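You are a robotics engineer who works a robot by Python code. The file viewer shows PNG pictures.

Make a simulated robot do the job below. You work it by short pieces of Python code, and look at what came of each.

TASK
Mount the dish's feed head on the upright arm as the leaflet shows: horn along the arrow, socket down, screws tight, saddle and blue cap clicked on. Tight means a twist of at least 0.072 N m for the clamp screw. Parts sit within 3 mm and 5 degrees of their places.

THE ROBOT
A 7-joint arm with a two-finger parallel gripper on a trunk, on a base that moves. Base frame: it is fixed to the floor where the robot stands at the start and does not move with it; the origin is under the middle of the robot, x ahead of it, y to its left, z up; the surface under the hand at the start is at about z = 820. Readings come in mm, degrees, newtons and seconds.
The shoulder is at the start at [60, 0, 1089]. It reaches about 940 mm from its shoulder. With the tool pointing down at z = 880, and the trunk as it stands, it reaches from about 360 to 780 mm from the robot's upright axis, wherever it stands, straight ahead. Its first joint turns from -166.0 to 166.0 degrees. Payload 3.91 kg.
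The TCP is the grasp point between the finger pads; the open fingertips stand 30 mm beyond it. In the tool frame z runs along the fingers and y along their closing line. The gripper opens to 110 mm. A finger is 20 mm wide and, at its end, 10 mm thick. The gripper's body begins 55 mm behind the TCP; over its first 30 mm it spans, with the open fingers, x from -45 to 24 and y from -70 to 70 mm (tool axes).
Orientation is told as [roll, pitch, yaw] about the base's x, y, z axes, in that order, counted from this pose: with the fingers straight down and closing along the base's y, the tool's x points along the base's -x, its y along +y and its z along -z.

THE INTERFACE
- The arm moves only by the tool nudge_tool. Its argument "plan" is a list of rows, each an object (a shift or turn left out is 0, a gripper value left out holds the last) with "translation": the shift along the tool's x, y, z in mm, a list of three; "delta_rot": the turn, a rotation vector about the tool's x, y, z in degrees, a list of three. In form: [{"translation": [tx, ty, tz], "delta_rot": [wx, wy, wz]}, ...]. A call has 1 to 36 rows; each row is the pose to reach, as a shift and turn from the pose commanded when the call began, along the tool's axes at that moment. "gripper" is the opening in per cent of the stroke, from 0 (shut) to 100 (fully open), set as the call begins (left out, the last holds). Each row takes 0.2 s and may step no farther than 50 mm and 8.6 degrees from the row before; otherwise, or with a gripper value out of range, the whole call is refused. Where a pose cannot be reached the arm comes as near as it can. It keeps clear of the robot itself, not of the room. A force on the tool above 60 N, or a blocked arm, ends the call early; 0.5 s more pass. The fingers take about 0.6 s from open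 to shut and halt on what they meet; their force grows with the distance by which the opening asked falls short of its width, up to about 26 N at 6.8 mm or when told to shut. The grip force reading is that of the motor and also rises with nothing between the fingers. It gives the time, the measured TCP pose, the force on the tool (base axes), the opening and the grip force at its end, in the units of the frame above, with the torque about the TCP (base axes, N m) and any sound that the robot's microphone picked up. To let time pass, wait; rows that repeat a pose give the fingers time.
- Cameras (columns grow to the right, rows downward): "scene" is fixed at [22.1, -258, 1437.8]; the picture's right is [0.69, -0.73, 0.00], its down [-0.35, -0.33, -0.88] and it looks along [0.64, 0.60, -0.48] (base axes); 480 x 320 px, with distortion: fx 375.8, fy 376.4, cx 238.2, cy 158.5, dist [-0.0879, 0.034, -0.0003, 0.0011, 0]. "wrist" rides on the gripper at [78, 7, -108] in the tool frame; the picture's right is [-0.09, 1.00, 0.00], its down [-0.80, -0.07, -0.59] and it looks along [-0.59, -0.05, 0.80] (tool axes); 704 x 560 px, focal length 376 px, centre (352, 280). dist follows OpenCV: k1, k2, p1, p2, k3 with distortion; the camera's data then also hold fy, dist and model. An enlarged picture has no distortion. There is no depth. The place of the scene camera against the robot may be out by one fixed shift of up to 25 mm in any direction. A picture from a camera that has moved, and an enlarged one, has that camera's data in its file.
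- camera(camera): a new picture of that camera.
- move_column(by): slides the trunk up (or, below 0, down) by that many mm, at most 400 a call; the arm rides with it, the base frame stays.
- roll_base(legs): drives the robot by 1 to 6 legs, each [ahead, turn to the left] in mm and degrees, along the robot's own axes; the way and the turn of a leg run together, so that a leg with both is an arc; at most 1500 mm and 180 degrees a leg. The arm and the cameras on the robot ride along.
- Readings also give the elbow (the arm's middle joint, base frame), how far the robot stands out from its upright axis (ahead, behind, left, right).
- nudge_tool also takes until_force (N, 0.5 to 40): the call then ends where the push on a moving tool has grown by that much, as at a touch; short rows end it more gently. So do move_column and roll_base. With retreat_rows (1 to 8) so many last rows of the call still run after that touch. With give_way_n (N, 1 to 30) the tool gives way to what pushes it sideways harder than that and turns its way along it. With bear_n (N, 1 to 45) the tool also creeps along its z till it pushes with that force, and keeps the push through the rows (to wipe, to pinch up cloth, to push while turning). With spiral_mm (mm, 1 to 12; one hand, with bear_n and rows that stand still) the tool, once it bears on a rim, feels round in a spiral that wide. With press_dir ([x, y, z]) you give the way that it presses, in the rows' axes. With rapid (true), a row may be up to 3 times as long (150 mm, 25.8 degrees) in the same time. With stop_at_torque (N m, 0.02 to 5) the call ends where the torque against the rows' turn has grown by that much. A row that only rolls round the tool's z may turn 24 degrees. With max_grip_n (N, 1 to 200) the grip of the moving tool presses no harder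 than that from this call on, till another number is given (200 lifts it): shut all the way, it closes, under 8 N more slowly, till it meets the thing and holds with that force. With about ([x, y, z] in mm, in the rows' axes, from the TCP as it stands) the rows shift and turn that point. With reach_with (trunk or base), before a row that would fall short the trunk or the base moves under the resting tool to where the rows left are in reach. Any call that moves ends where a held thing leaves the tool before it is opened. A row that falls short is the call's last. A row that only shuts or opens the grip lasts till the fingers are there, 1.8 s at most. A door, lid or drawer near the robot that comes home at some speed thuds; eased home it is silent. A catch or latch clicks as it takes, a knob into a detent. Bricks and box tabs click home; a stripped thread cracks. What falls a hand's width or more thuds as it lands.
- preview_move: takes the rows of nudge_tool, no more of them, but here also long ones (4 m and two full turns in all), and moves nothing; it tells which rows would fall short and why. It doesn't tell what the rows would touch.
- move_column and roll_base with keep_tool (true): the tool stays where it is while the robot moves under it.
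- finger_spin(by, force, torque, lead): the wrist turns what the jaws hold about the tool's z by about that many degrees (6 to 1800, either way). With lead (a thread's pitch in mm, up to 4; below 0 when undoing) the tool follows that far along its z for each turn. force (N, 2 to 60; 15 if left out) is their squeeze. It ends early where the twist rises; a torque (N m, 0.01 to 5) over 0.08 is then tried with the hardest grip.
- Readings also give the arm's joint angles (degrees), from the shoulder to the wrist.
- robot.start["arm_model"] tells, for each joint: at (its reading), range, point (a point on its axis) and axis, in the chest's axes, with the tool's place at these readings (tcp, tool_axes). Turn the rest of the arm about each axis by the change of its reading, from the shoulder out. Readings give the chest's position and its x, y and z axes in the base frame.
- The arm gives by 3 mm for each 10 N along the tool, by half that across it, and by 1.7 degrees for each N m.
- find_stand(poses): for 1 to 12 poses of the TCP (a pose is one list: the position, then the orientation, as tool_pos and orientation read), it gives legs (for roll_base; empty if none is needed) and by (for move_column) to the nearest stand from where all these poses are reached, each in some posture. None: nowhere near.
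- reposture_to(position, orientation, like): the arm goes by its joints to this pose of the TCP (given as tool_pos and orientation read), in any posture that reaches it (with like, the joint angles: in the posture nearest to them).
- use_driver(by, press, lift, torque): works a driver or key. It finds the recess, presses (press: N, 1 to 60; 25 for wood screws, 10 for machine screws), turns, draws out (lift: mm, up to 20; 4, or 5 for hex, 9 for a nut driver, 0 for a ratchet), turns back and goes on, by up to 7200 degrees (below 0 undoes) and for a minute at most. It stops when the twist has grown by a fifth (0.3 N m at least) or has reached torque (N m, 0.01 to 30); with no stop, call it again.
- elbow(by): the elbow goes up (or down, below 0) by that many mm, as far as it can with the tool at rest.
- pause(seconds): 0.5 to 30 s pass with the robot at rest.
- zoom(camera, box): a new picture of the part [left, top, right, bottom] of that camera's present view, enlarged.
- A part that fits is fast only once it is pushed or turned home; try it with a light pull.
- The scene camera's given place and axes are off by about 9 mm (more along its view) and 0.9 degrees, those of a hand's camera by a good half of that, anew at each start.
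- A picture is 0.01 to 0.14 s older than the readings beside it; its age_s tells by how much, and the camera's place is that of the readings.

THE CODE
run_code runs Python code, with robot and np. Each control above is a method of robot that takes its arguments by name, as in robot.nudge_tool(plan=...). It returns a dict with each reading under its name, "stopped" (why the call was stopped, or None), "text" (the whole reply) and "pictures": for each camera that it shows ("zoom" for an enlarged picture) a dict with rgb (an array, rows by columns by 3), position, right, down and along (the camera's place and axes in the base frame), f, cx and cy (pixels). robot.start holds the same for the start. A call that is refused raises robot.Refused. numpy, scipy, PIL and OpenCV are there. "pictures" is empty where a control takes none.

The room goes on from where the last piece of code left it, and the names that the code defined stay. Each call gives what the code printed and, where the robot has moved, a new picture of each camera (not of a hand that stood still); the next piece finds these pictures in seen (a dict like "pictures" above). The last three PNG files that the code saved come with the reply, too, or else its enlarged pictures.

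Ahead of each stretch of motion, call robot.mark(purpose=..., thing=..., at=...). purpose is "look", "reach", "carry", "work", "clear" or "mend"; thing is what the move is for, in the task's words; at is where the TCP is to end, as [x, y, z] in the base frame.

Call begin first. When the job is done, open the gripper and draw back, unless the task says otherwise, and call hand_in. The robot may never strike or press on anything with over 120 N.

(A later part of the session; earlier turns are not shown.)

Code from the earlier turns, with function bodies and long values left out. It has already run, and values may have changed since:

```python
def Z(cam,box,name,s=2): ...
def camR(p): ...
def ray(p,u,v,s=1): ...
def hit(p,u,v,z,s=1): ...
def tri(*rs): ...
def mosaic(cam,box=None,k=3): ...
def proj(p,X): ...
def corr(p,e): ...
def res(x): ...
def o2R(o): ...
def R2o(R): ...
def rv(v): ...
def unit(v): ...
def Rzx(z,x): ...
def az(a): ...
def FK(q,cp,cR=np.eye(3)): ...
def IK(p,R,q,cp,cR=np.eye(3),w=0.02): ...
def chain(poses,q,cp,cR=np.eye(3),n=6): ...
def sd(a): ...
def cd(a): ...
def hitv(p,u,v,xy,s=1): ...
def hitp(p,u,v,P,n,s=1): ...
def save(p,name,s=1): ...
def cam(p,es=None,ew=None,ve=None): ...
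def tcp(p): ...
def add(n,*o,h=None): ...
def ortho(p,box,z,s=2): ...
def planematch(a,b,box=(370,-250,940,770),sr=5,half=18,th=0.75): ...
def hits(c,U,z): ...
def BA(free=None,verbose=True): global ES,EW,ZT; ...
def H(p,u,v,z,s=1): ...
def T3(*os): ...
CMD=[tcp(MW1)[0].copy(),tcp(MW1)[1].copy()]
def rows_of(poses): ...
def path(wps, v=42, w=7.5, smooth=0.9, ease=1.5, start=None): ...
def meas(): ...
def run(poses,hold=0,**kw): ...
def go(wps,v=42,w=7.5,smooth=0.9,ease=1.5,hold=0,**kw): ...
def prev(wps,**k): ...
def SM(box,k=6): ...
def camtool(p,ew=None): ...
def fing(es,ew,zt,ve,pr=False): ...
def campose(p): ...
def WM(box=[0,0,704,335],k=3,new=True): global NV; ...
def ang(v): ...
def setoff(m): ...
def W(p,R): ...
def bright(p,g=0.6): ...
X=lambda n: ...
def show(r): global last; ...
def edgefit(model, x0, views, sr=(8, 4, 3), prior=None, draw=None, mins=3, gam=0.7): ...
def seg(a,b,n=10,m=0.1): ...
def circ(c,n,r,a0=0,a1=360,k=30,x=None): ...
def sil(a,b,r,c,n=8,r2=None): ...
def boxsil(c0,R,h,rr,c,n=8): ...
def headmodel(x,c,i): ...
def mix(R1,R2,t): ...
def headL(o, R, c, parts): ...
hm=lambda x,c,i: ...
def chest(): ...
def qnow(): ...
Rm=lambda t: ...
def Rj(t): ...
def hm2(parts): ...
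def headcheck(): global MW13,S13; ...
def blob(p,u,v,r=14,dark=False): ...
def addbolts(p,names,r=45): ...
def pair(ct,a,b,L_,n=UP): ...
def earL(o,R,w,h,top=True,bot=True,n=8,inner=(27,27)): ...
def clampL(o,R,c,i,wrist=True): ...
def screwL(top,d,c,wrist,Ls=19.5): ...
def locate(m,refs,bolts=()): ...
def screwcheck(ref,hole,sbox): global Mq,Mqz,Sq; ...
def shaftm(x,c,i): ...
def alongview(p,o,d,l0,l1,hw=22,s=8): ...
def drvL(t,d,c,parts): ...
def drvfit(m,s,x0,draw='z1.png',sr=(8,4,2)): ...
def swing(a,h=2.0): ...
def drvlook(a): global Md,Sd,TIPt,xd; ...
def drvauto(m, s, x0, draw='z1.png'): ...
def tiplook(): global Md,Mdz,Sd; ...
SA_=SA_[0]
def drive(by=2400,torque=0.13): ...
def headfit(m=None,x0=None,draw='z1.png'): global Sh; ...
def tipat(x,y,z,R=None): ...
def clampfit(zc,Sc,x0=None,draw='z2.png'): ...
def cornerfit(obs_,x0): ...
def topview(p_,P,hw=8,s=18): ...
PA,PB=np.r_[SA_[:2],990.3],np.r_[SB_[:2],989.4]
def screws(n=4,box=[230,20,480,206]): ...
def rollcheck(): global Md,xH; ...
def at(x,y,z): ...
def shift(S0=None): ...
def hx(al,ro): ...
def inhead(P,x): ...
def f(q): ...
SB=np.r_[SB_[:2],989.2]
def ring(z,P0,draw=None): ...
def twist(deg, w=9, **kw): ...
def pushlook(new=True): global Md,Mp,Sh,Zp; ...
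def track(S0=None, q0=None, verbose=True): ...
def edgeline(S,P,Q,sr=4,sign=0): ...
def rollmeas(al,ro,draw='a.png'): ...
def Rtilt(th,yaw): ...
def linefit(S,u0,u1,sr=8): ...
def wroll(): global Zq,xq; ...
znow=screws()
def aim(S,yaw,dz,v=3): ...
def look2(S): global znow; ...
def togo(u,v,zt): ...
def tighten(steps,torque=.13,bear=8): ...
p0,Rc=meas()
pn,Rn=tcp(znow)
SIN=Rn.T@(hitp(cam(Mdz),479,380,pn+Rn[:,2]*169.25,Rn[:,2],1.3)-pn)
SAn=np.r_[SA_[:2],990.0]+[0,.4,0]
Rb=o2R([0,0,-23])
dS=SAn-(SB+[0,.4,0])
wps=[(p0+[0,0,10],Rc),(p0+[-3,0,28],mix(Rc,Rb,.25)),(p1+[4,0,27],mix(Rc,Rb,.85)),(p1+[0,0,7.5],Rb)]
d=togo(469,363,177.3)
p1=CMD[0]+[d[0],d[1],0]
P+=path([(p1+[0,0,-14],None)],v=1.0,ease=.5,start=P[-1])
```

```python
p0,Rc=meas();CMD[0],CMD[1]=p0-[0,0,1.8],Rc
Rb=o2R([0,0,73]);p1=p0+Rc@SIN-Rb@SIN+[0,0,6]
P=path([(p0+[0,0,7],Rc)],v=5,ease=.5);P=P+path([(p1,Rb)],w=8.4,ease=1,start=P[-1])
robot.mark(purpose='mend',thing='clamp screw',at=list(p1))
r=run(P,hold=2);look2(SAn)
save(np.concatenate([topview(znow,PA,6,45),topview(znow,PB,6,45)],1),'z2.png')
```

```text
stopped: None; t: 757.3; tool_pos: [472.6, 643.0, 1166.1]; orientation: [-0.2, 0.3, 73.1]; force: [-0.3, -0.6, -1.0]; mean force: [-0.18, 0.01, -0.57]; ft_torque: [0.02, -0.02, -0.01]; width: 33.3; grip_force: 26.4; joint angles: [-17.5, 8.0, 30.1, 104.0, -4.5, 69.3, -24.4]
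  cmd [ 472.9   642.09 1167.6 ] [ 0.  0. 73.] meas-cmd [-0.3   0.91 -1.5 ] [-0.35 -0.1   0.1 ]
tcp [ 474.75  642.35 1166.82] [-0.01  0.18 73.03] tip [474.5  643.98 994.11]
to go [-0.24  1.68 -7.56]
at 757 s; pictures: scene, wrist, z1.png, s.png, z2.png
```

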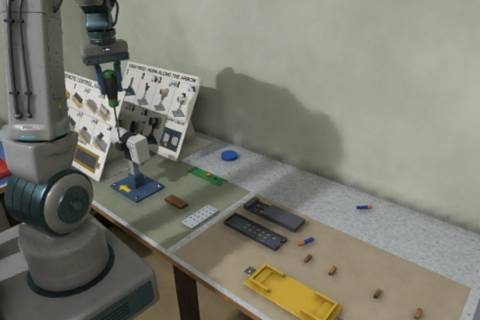

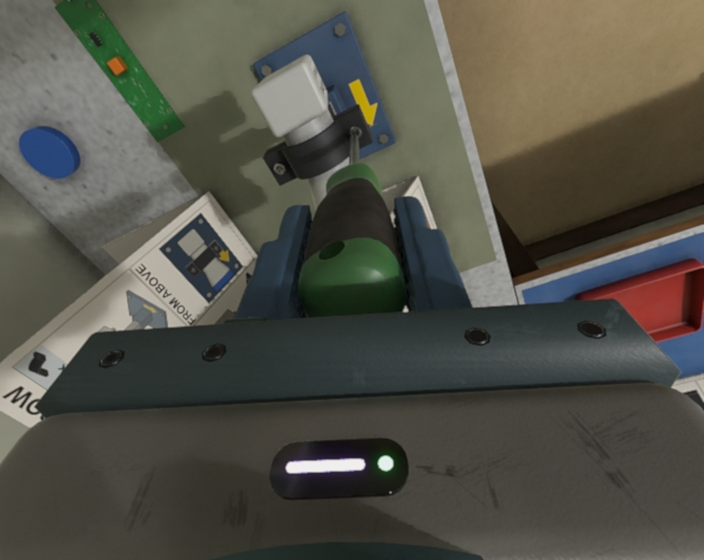

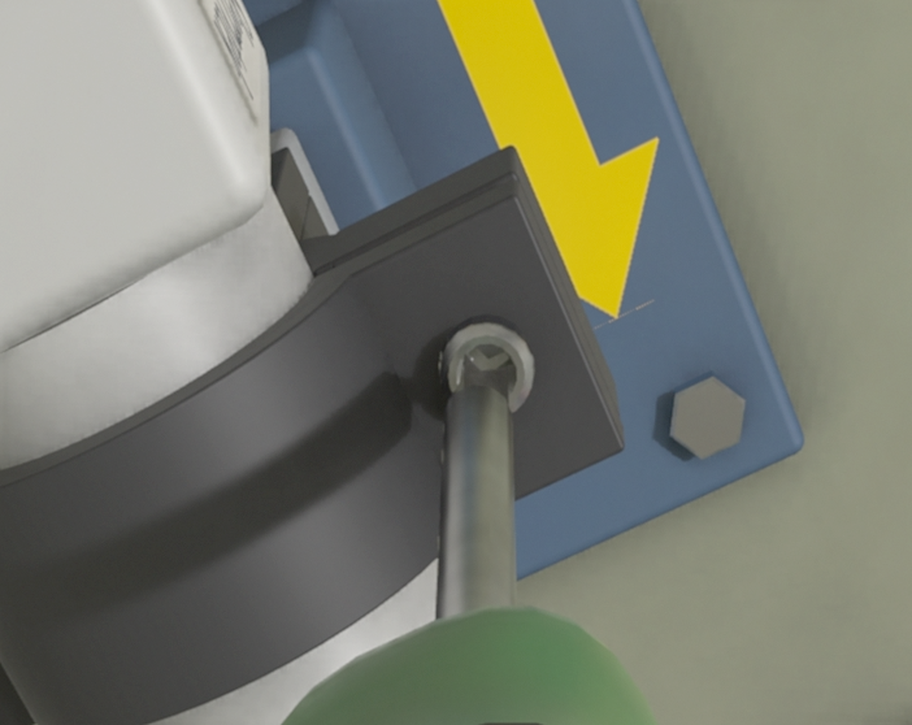

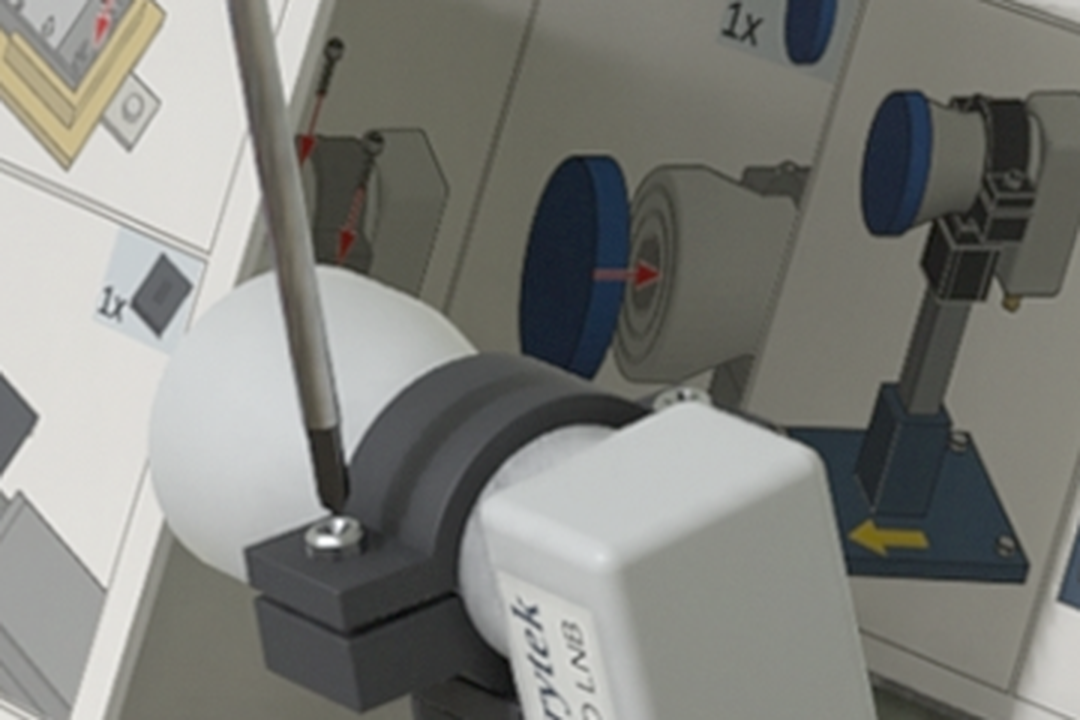

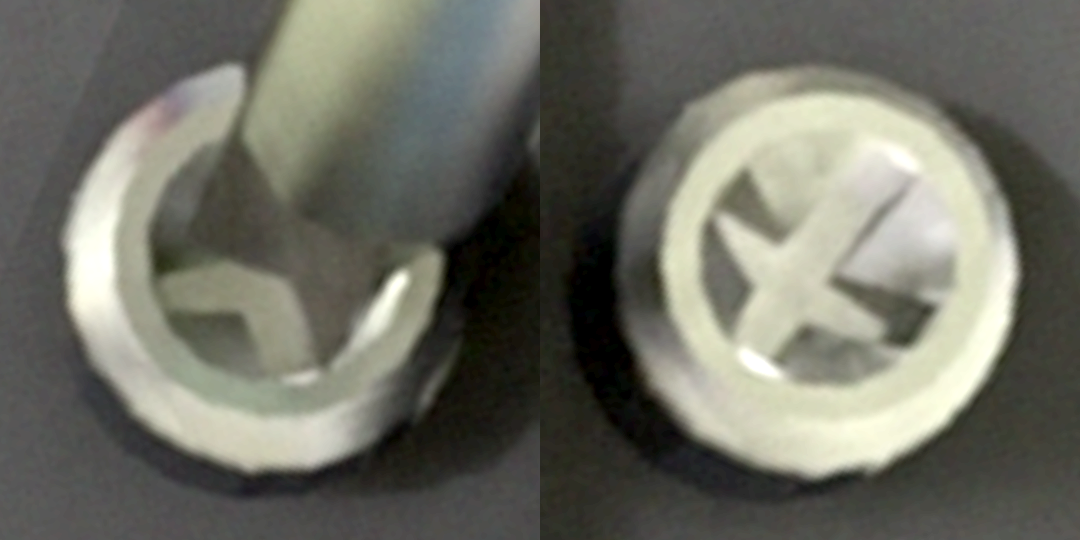

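```python
d=togo(488,371,175.0)
dR=rv([0,0,9]);p1=CMD[0]+[d[0],d[1],0]+CMD[1]@SIN-dR@CMD[1]@SIN
P=path([(p1+[0,0,-2],dR@CMD[1])],v=1.5,w=4,ease=.5);P+=path([(p1+[0,0,-12],None)],v=1.0,ease=.5,start=P[-1])
robot.mark(purpose='work',thing='clamp screw',at=list(p1+[0,0,-7]))
r=run(P,until_force=4)
if r['stopped']: r=tighten([.5,1.5]+[2]*22,bear=8)
look2(SAn)
```

```text
to go [-0.54  0.98 -5.75]
stopped: stopped in row 11: the force on the tool changed by as much as was asked; the commanded pose now lies on the row's line, as far along as the tool got; t: 760.1; tool_pos: [472.6, 644.2, 1159.9]; orientation: [-0.1, 0.2, 82.1]; force: [0.1, -0.5, 0.5]; ft_torque: [-0.02, -0.04, -0.02]; width: 33.3; grip_force: 26.2; joint angles: [-17.1, 8.4, 30.9, 104.6, -4.9, 68.4, -32.8]
  cmd [ 472.6  644.2 1159.9] [-0.1  0.2 82.1] meas-cmd [0. 0. 0.] [0. 0. 0.]
stopped: None; t: 766.3; tool_pos: [471.7, 643.0, 1160.4]; orientation: [-0.4, -0.2, 36.2]; force: [-0.4, -0.3, 8.0]; ft_torque: [-0.04, 0.02, 0.06]; width: 33.3; grip_force: 25.9; joint angles: [-21.1, 8.0, 26.7, 104.7, -4.2, 68.2, 12.6]
tcp [ 472.53  644.4  1159.4 ] [-0.42 -0.05 35.91] tip [474.6  645.25 986.7 ]
to go [ 0.19  0.15 -0.15]
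at 771 s; pictures: scene, wrist, z1.png, s.png, z2.png
```

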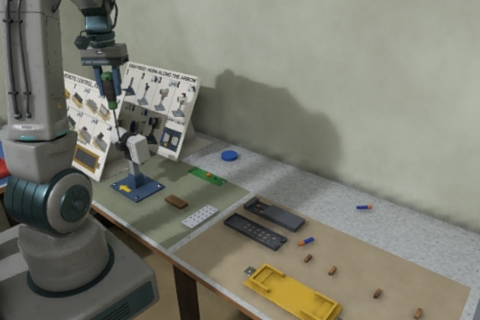

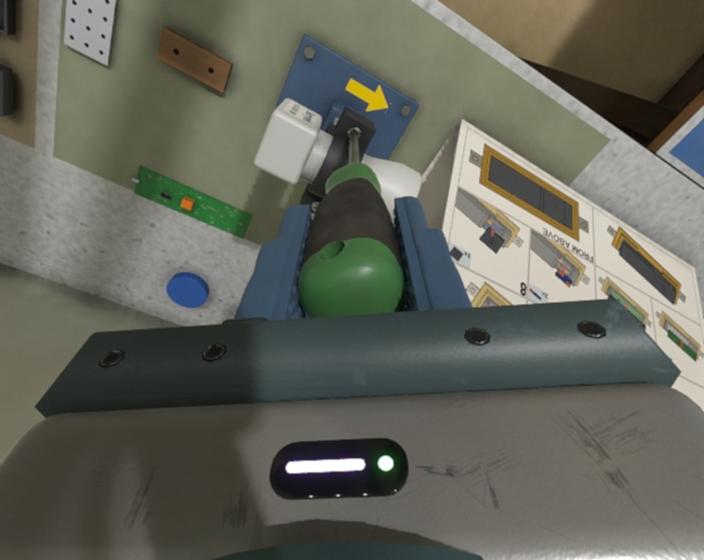

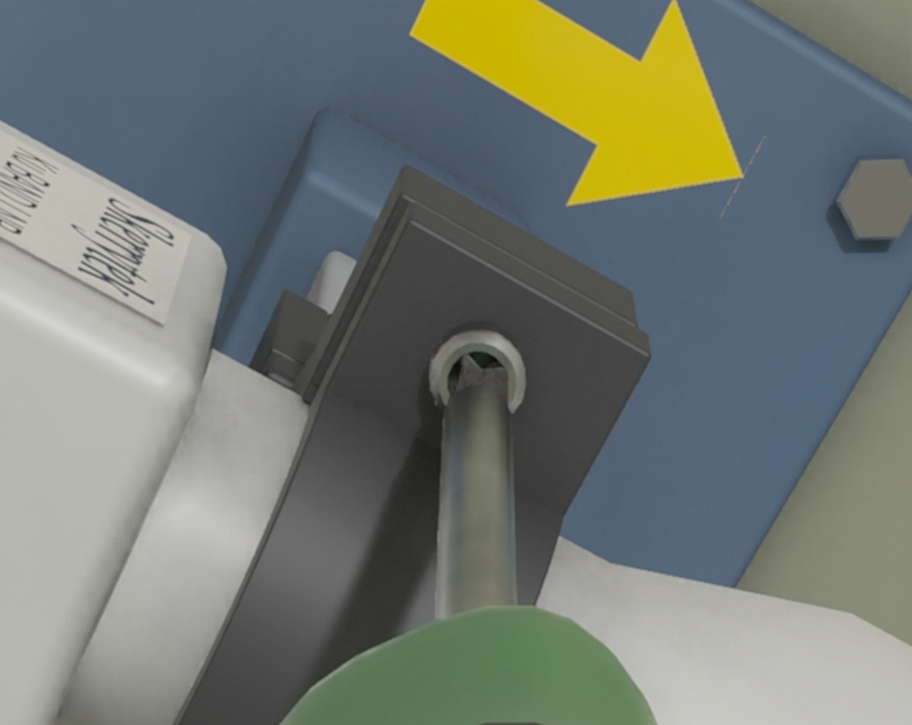

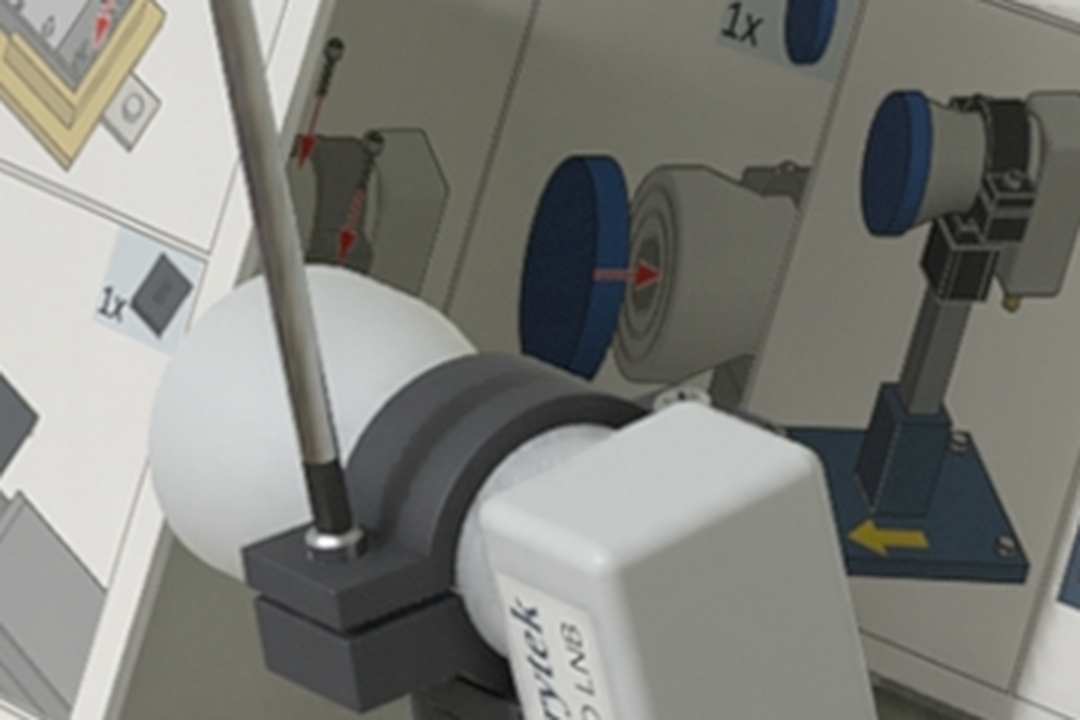

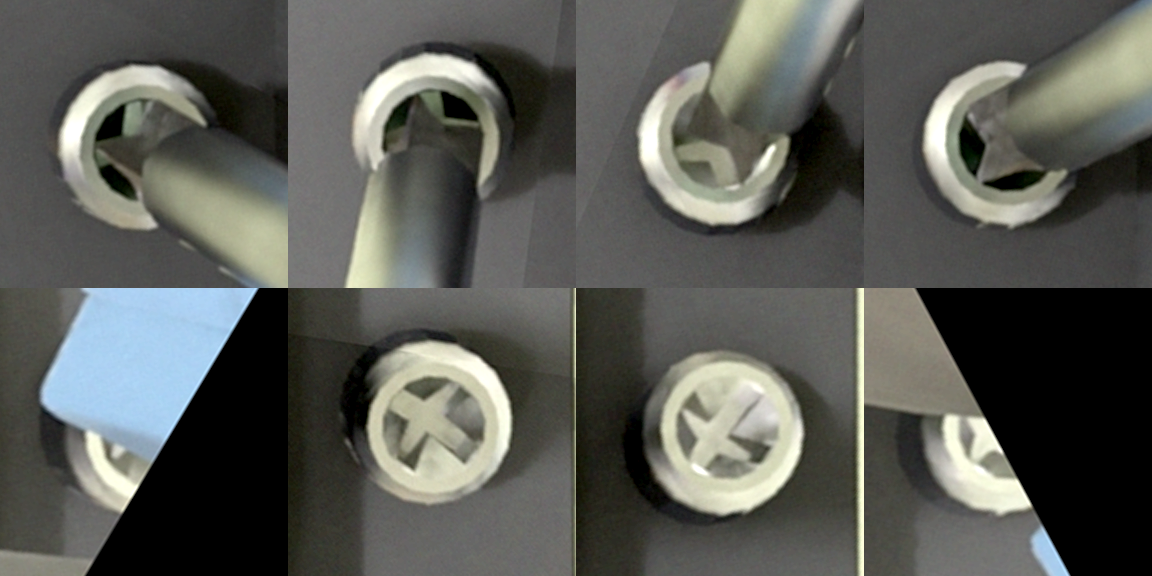

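```python
c_=robot.camera(camera='scene');print({k:v for k,v in c_.items() if k not in('pictures','text')})
if 'ft_torque' in c_: print([robot.camera(camera='scene')['ft_torque'] for i in range(6)])
```

```text
{'stopped': None, 'taken': ''}
at 774 s; pictures: none, as the robot has not moved
```

```python
r=tighten([1,2]+[3]*16+[2]*18,torque=.115,bear=8)
look2(SAn)
```

```text
stopped: None; t: 788.6; tool_pos: [471.9, 645.6, 1161.2]; orientation: [0.2, -0.1, -50.9]; force: [1.0, -0.8, 7.8]; ft_torque: [-0.1, -0.09, 0.04]; width: 33.3; grip_force: 25.8; joint angles: [-27.9, 7.7, 19.1, 104.7, -2.9, 68.0, 98.5]
tcp [ 472.51  646.13 1159.58] [  0.02  -0.28 -50.96] tip [474.95 644.4  986.89]
to go [-0.08 -0.36 -0.32]
at 794 s; pictures: scene, wrist, z1.png, s.png, z2.png
```

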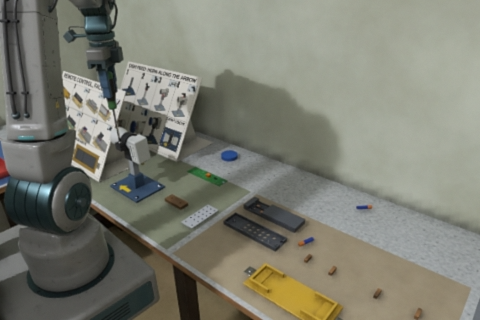

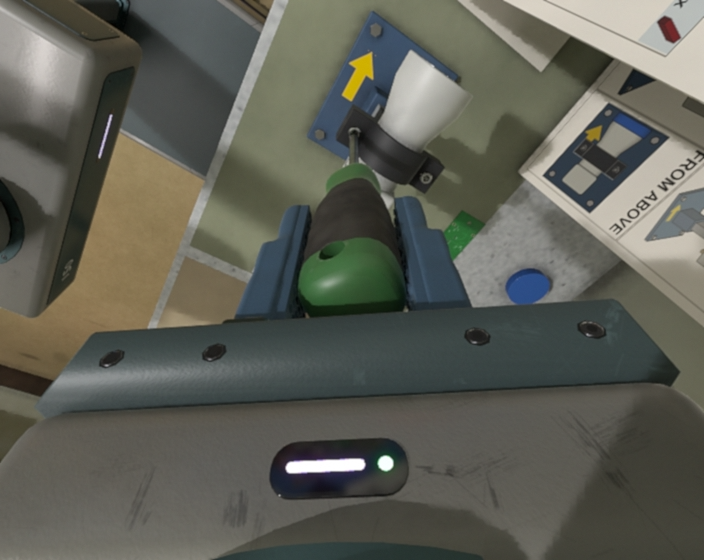

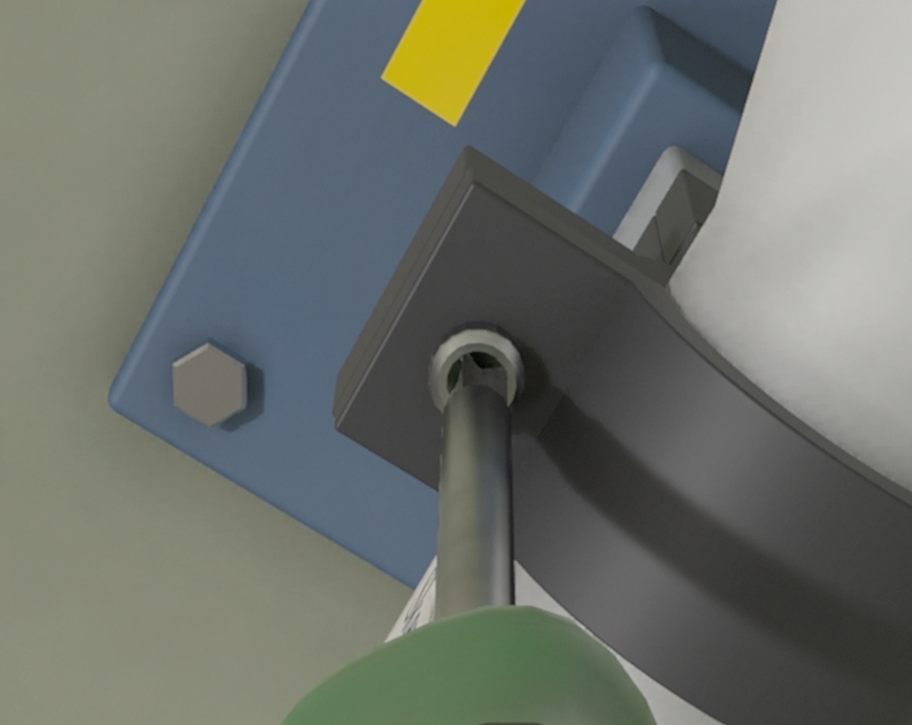

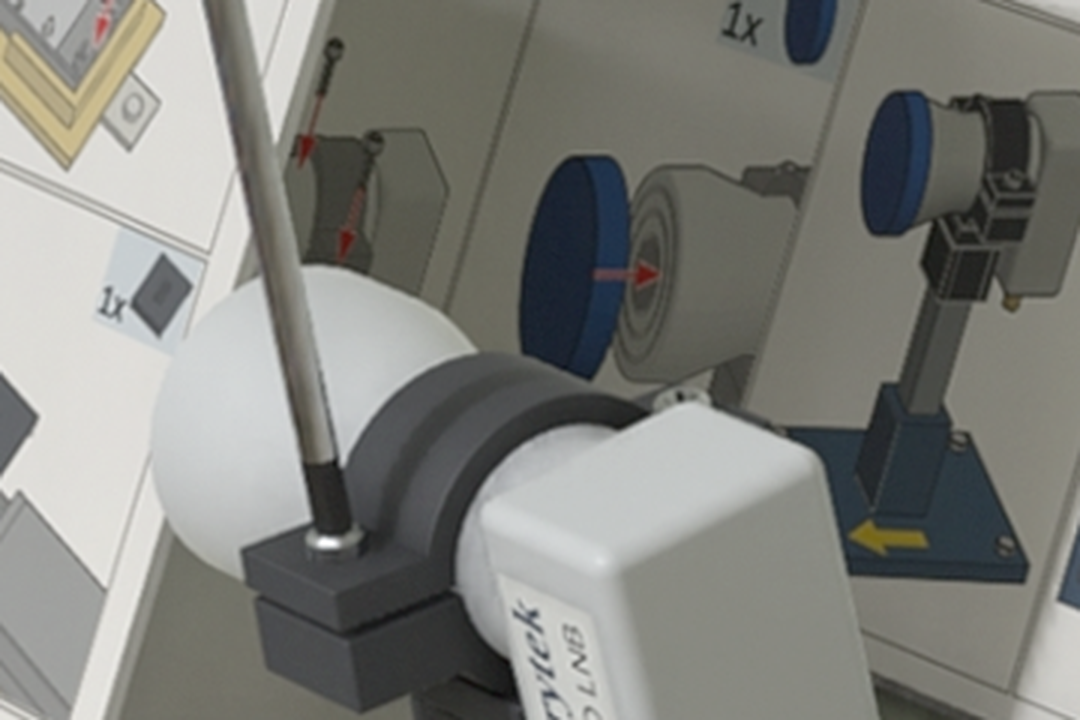

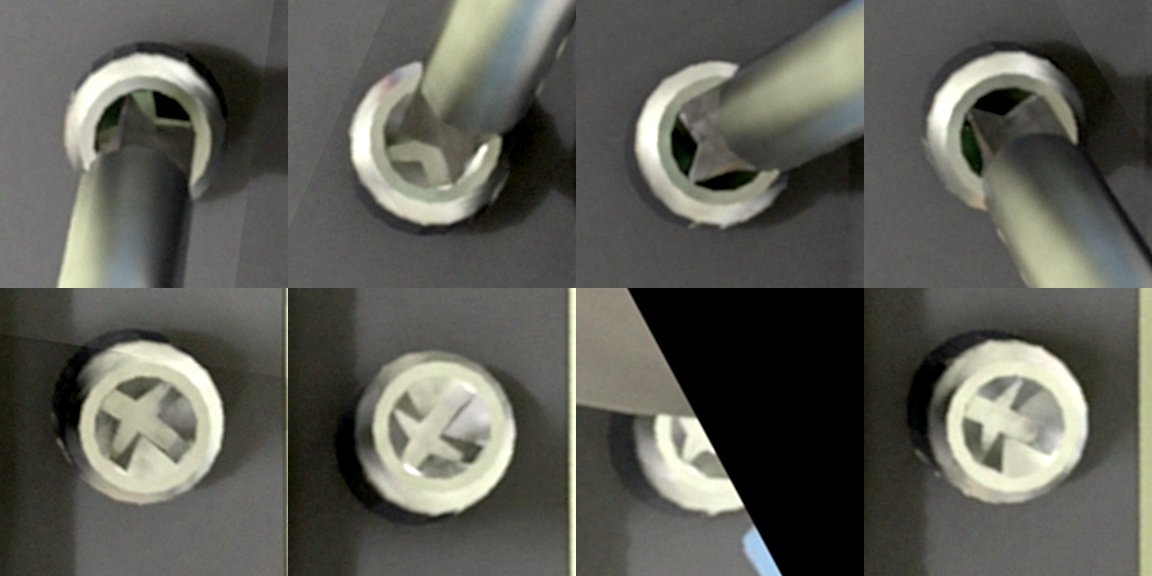

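```python
def restroke(deg=180):
    p0,Rc=meas();CMD[0],CMD[1]=p0-[0,0,2.2],Rc
    Rb=o2R([0,0,R2o(Rc)[2]+deg]);Rm=o2R([0,0,R2o(Rc)[2]+deg/2]);S=p0+Rc@SIN
    P=path([(p0+[0,0,7],Rc)],v=5,ease=.5);P=P+path([(S-Rm@SIN+[0,0,7],Rm),(S-Rb@SIN+[0,0,7],Rb)],w=8.3,ease=1,start=P[-1])
    return run(P,hold=2)
r=tighten([1.5]+[3]*21,torque=.115,bear=8)
if not r['stopped']: restroke(183)
look2(SAn)
```

```text
stopped: None; t: 804.1; tool_pos: [472.4, 646.7, 1159.3]; orientation: [0.3, -0.1, -115.0]; force: [1.1, 0.1, 6.7]; ft_torque: [0.06, -0.09, 0.14]; width: 33.3; grip_force: 26.0; joint angles: [-32.9, 7.8, 13.7, 104.3, -2.4, 68.2, 161.9]
stopped: None; t: 810.0; tool_pos: [472.9, 642.8, 1165.9]; orientation: [0.0, 0.1, 67.2]; force: [0.1, -0.6, -0.7]; mean force: [0.1, 0.1, -0.89]; ft_torque: [0.02, 0.0, -0.01]; width: 33.3; grip_force: 25.5; joint angles: [-20.1, 7.9, 27.2, 103.9, -3.9, 69.2, -19.1]
  cmd [ 473.36  643.59 1166.31] [ 0.  0. 68.] meas-cmd [-0.46 -0.79 -0.41] [-0.09  0.04 -0.8 ]
tcp [ 475.61  643.63 1166.6 ] [ 0.07  0.18 67.22] tip [475.31 645.35 993.89]
to go [-0.95  0.29 -7.34]
at 810 s; pictures: scene, wrist, z1.png, s.png, z2.png
```

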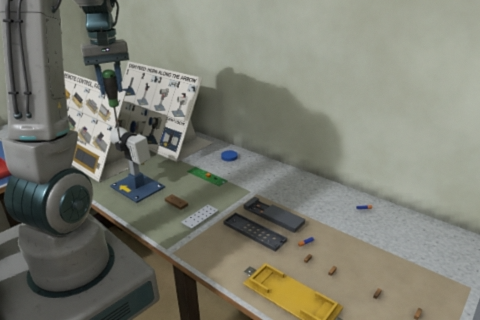

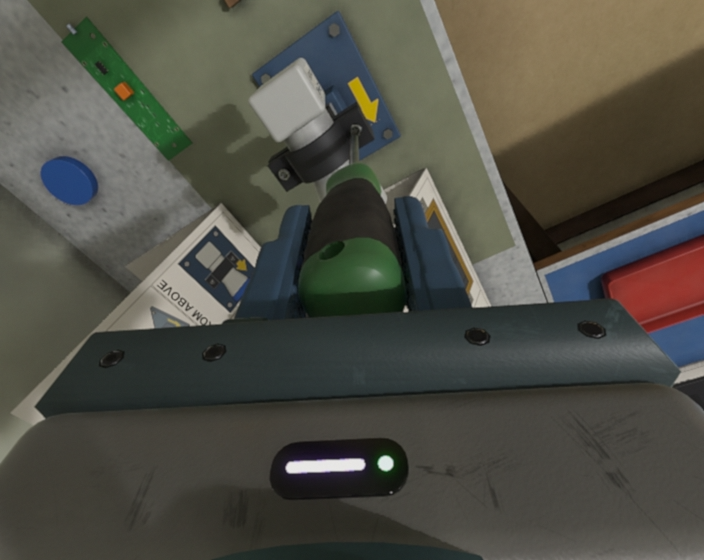

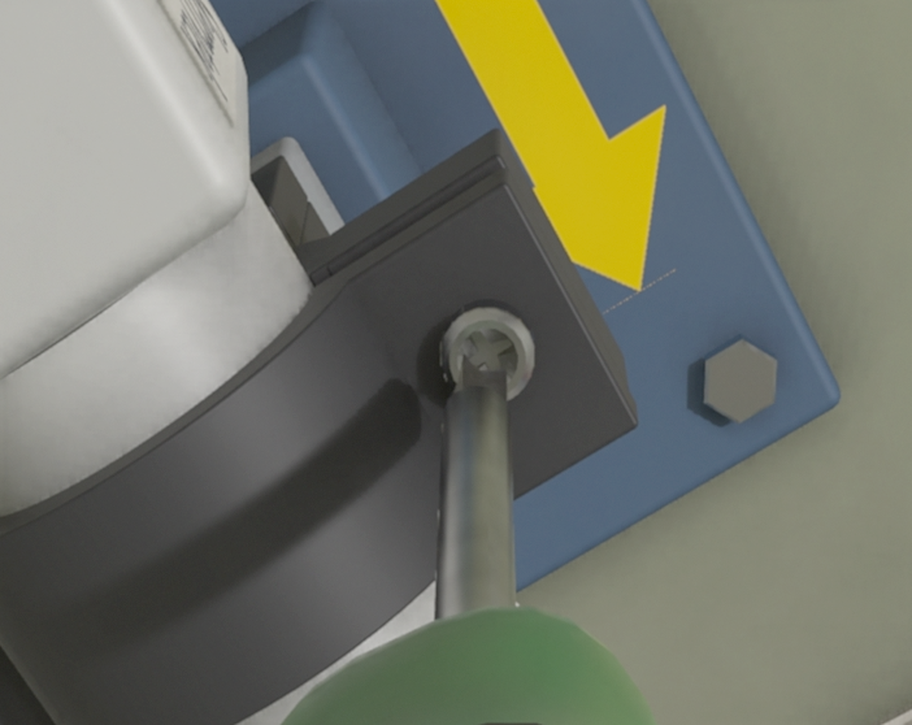

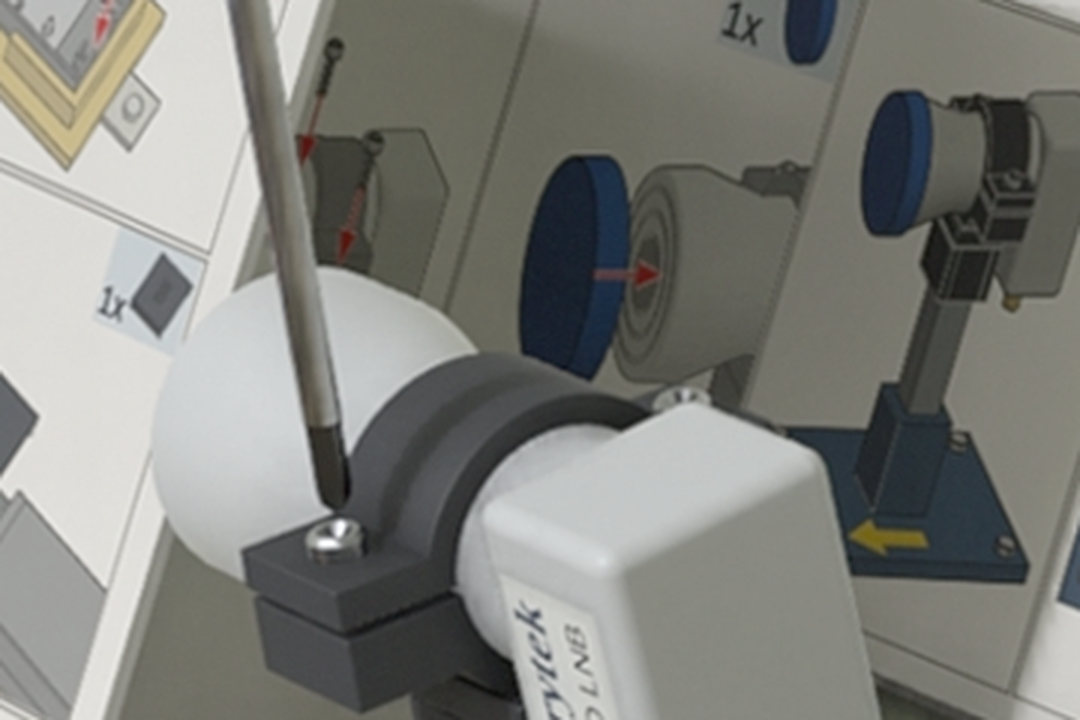

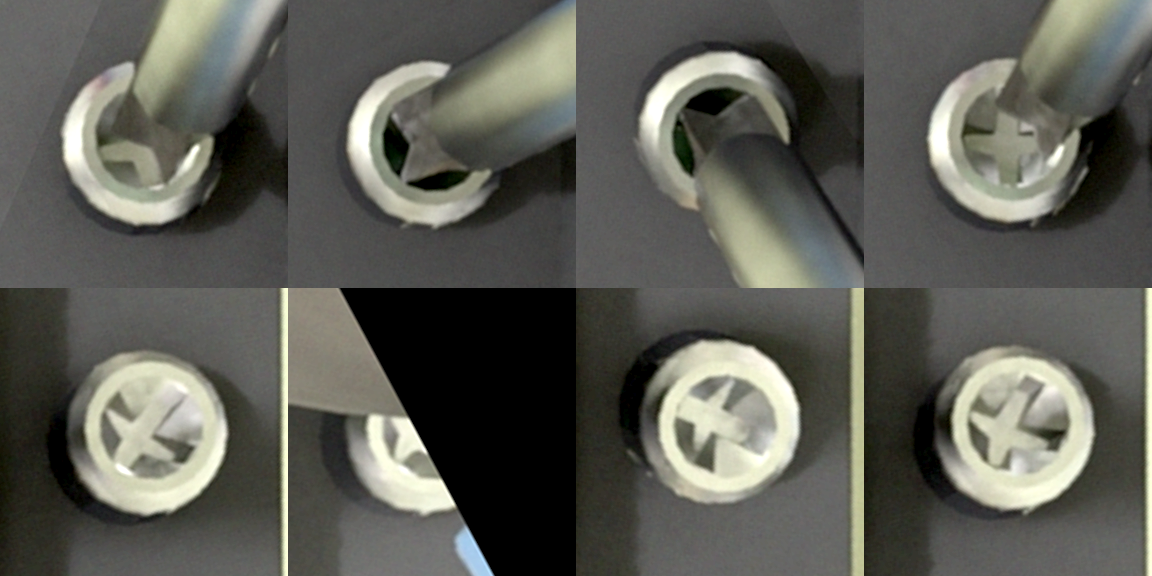

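```python
d=togo(488,356,176.0)
dR=rv([0,0,1]);p1=CMD[0]+[d[0],d[1],0]+CMD[1]@SIN-dR@CMD[1]@SIN
P=path([(p1+[0,0,-2],dR@CMD[1])],v=1.5,w=4,ease=.5);P+=path([(p1+[0,0,-13],None)],v=1.0,ease=.5,start=P[-1])
robot.mark(purpose='work',thing='clamp screw',at=list(p1+[0,0,-7]))
r=run(P,until_force=4)
def finish(n=8,step=2.4,goal=.18):
    out=[]
    for i in range(n):
        rows=[{'delta_rot':[0,0,step/2]},{'delta_rot':[0,0,step]}]
        r=robot.nudge_tool(plan=rows,about=[float(SIN[0]),float(SIN[1]),0.],bear_n=9);out.append(r)
        print(r['t'],'yaw',r['orientation'][2],'z',r['tool_pos'][2],'Fz',r['force'][2],'Tz',r['ft_torque'][2],'w',r['width'],r['stopped'],r.get('sound'))
        if r['ft_torque'][2]>=goal or r['stopped']: break
    show(r);CMD[0],CMD[1]=meas();return r
if r['stopped']: r=finish(6)
```

```text
to go [-0.96  0.05 -6.75]
stopped: stopped in row 10: the force on the tool changed by as much as was asked; the commanded pose now lies on the row's line, as far along as the tool got; t: 812.6; tool_pos: [471.9, 643.0, 1159.9]; orientation: [-0.1, 0.1, 68.1]; force: [-0.2, 0.3, 0.6]; ft_torque: [-0.05, -0.03, 0.03]; width: 33.3; grip_force: 25.3; joint angles: [-20.2, 8.1, 27.3, 104.7, -4.1, 68.3, -19.7]
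  cmd [ 471.9  643.  1159.9] [-0.1  0.1 68.1] meas-cmd [0. 0. 0.] [0. 0. 0.]
813.4 yaw 66.3 z 1159.9 Fz 8.7 Tz 0.09 w 33.3 None None
814.2 yaw 64.2 z 1159.9 Fz 10.5 Tz 0.13 w 33.3 None None
815.1 yaw 61.6 z 1159.9 Fz 9.7 Tz 0.1 w 33.3 None None
815.9 yaw 59.7 z 1159.9 Fz 7.2 Tz 0.15 w 33.3 None None
816.7 yaw 56.9 z 1159.9 Fz 7.1 Tz 0.15 w 33.3 None None
817.6 yaw 54.3 z 1159.9 Fz 8.4 Tz 0.15 w 33.3 None None
stopped: None; t: 817.6; tool_pos: [471.4, 642.9, 1159.9]; orientation: [-0.1, 0.1, 54.3]; force: [0.3, -0.8, 8.4]; ft_torque: [-0.12, 0.0, 0.15]; width: 33.3; grip_force: 25.7; joint angles: [-21.3, 8.0, 26.1, 104.8, -3.9, 68.1, -6.0]
at 818 s; pictures: scene, wrist
```

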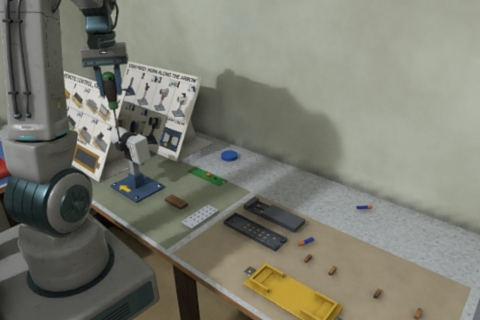

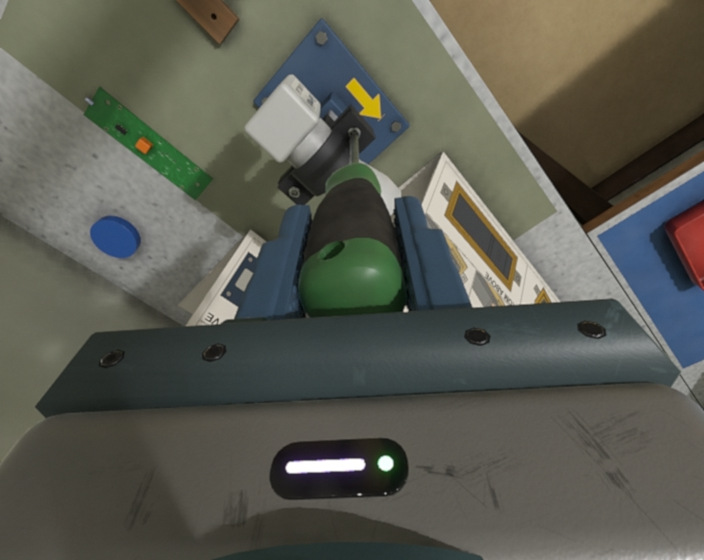

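```python
def hop(dS,yaw):
    p0,Rc=meas();CMD[0],CMD[1]=p0-[0,0,2.5 if last['force'][2]>4 else 0],Rc
    Rb=o2R([0,0,yaw]);p1=p0+Rc@SIN+dS-Rb@SIN;s=np.sign(dS[0])
    wps=[(p0+[0,0,10],Rc),(p0+[3*s,0,28],mix(Rc,Rb,.25)),(p1+[-4*s,0,28],mix(Rc,Rb,.85)),(p1+[0,0,8],Rb)]
    P=path(wps[:1],v=6,ease=1)[:-1];P=P+path(wps,v=16,smooth=.5,start=P[-1])
    robot.mark(purpose='reach',thing='clamp screw',at=list(wps[-1][0]))
    return run(P,hold=2)
r=hop(np.r_[(SB-SAn)[:2]+[0,.4],0],48);look2(SB+[0,.4,0])
def big(): save(np.concatenate([topview(znow,PA-[0,0,.8],6,45),topview(znow,PB,6,45)],1),'z2.png')
big()
```

```text
stopped: None; t: 820.4; tool_pos: [537.2, 647.5, 1166.7]; orientation: [0.3, 0.2, 47.9]; force: [0.9, 0.7, -0.4]; mean force: [-0.23, 0.1, -0.8]; ft_torque: [0.0, -0.03, 0.0]; width: 33.3; grip_force: 26.5; joint angles: [-20.4, 15.5, 23.5, 93.8, -6.1, 72.2, -3.2]
  cmd [ 537.11  645.89 1167.9 ] [ 0.  0. 48.] meas-cmd [ 0.09  1.61 -1.2 ] [ 0.05  0.36 -0.1 ]
tcp [ 539.03  646.76 1168.08] [ 0.35  0.31 47.93] tip [538.42 648.77 995.38]
to go [ 1.98  0.12 -9.64]
at 820 s; pictures: scene, wrist, z1.png, s.png, z2.png
```

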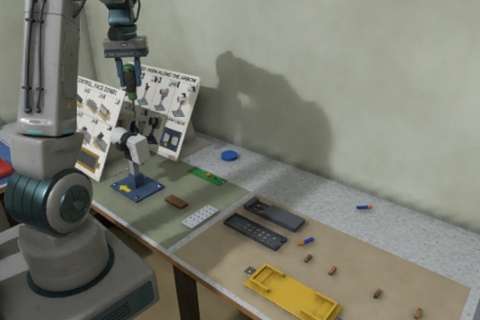

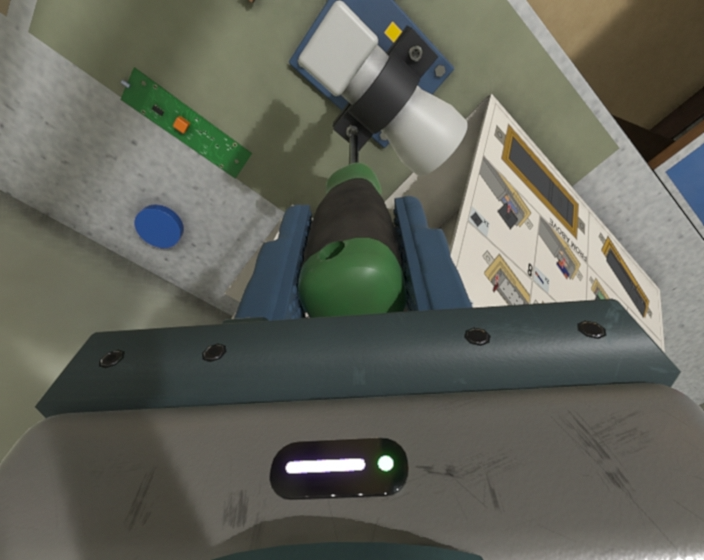

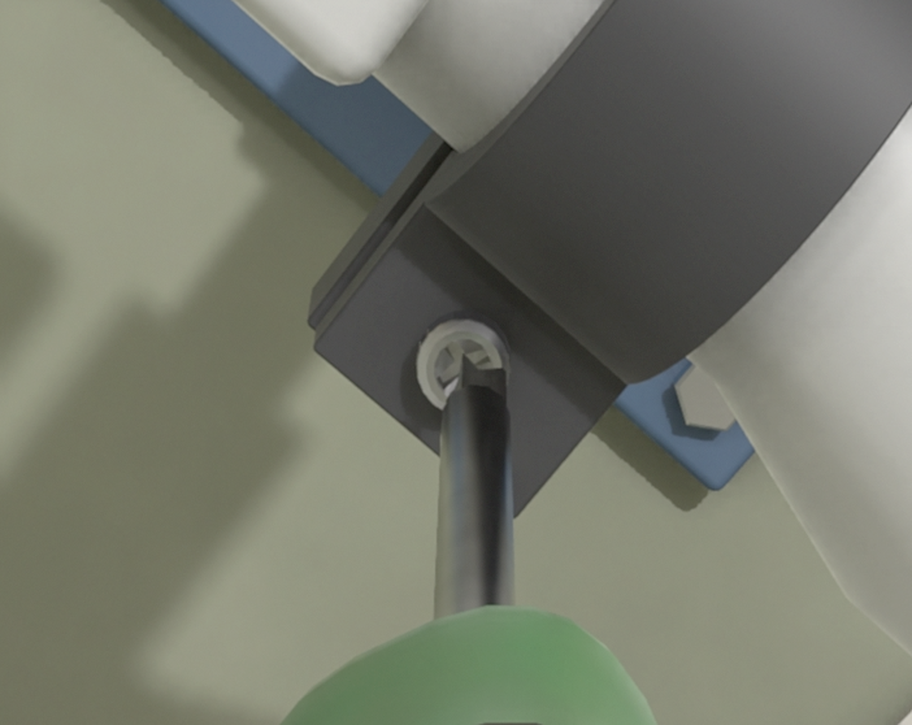

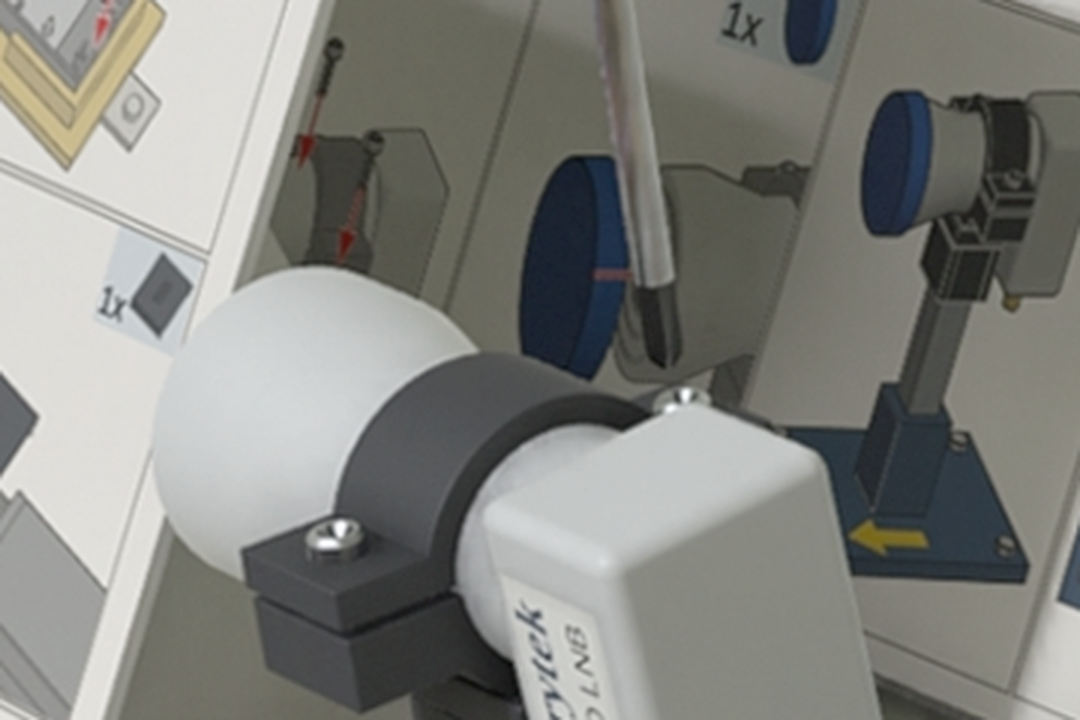

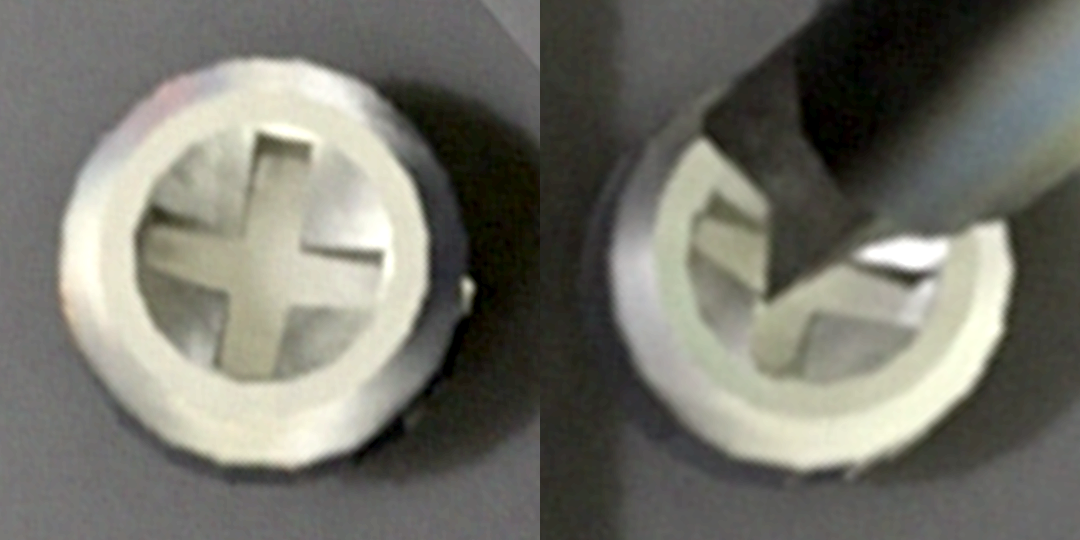

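```python
ZA_tight=znow
d=togo(463,365,178.2)
dR=rv([0,0,2]);p1=CMD[0]+[d[0],d[1],0]+CMD[1]@SIN-dR@CMD[1]@SIN
P=path([(p1+[0,0,-4],dR@CMD[1])],v=2,w=4,ease=.5);P+=path([(p1+[0,0,-15],None)],v=1.0,ease=.5,start=P[-1])
robot.mark(purpose='work',thing='clamp screw',at=list(p1+[0,0,-9]))
r=run(P,until_force=4)
if r['stopped']: r=tighten([1,2,3,4,4,4,3]+[2]*9,torque=.15,bear=8)
look2(SB+[0,.4,0]);big()
```

```text
to go [ 1.71 -0.41 -8.96]
stopped: stopped in row 11: the force on the tool changed by as much as was asked; the commanded pose now lies on the row's line, as far along as the tool got; t: 823.0; tool_pos: [540.1, 646.3, 1159.6]; orientation: [0.5, 0.2, 49.7]; force: [0.6, 1.0, 1.2]; ft_torque: [0.0, 0.02, 0.02]; width: 33.3; grip_force: 26.4; joint angles: [-20.2, 16.1, 23.6, 94.6, -6.3, 71.0, -5.0]
  cmd [ 540.1  646.3 1159.6] [ 0.5  0.2 49.7] meas-cmd [0. 0. 0.] [0. 0. 0.]
stopped: stopped in row 6: the torque grew by the amount asked; the commanded pose is now the measured one; t: 825.7; tool_pos: [538.2, 645.0, 1159.0]; orientation: [0.3, 0.0, 36.4]; force: [-0.7, 0.4, -0.2]; ft_torque: [-0.01, 0.02, 0.09]; width: 33.3; grip_force: 26.7; joint angles: [-21.7, 15.6, 21.6, 95.0, -5.6, 70.6, 7.8]
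tcp [ 540.28  646.84 1159.25] [ 0.31  0.24 36.39] tip [540.33 648.95 986.55]
to go [ 0.18 -0.2  -0.82]
at 831 s; pictures: scene, wrist, z1.png, s.png, z2.png
```

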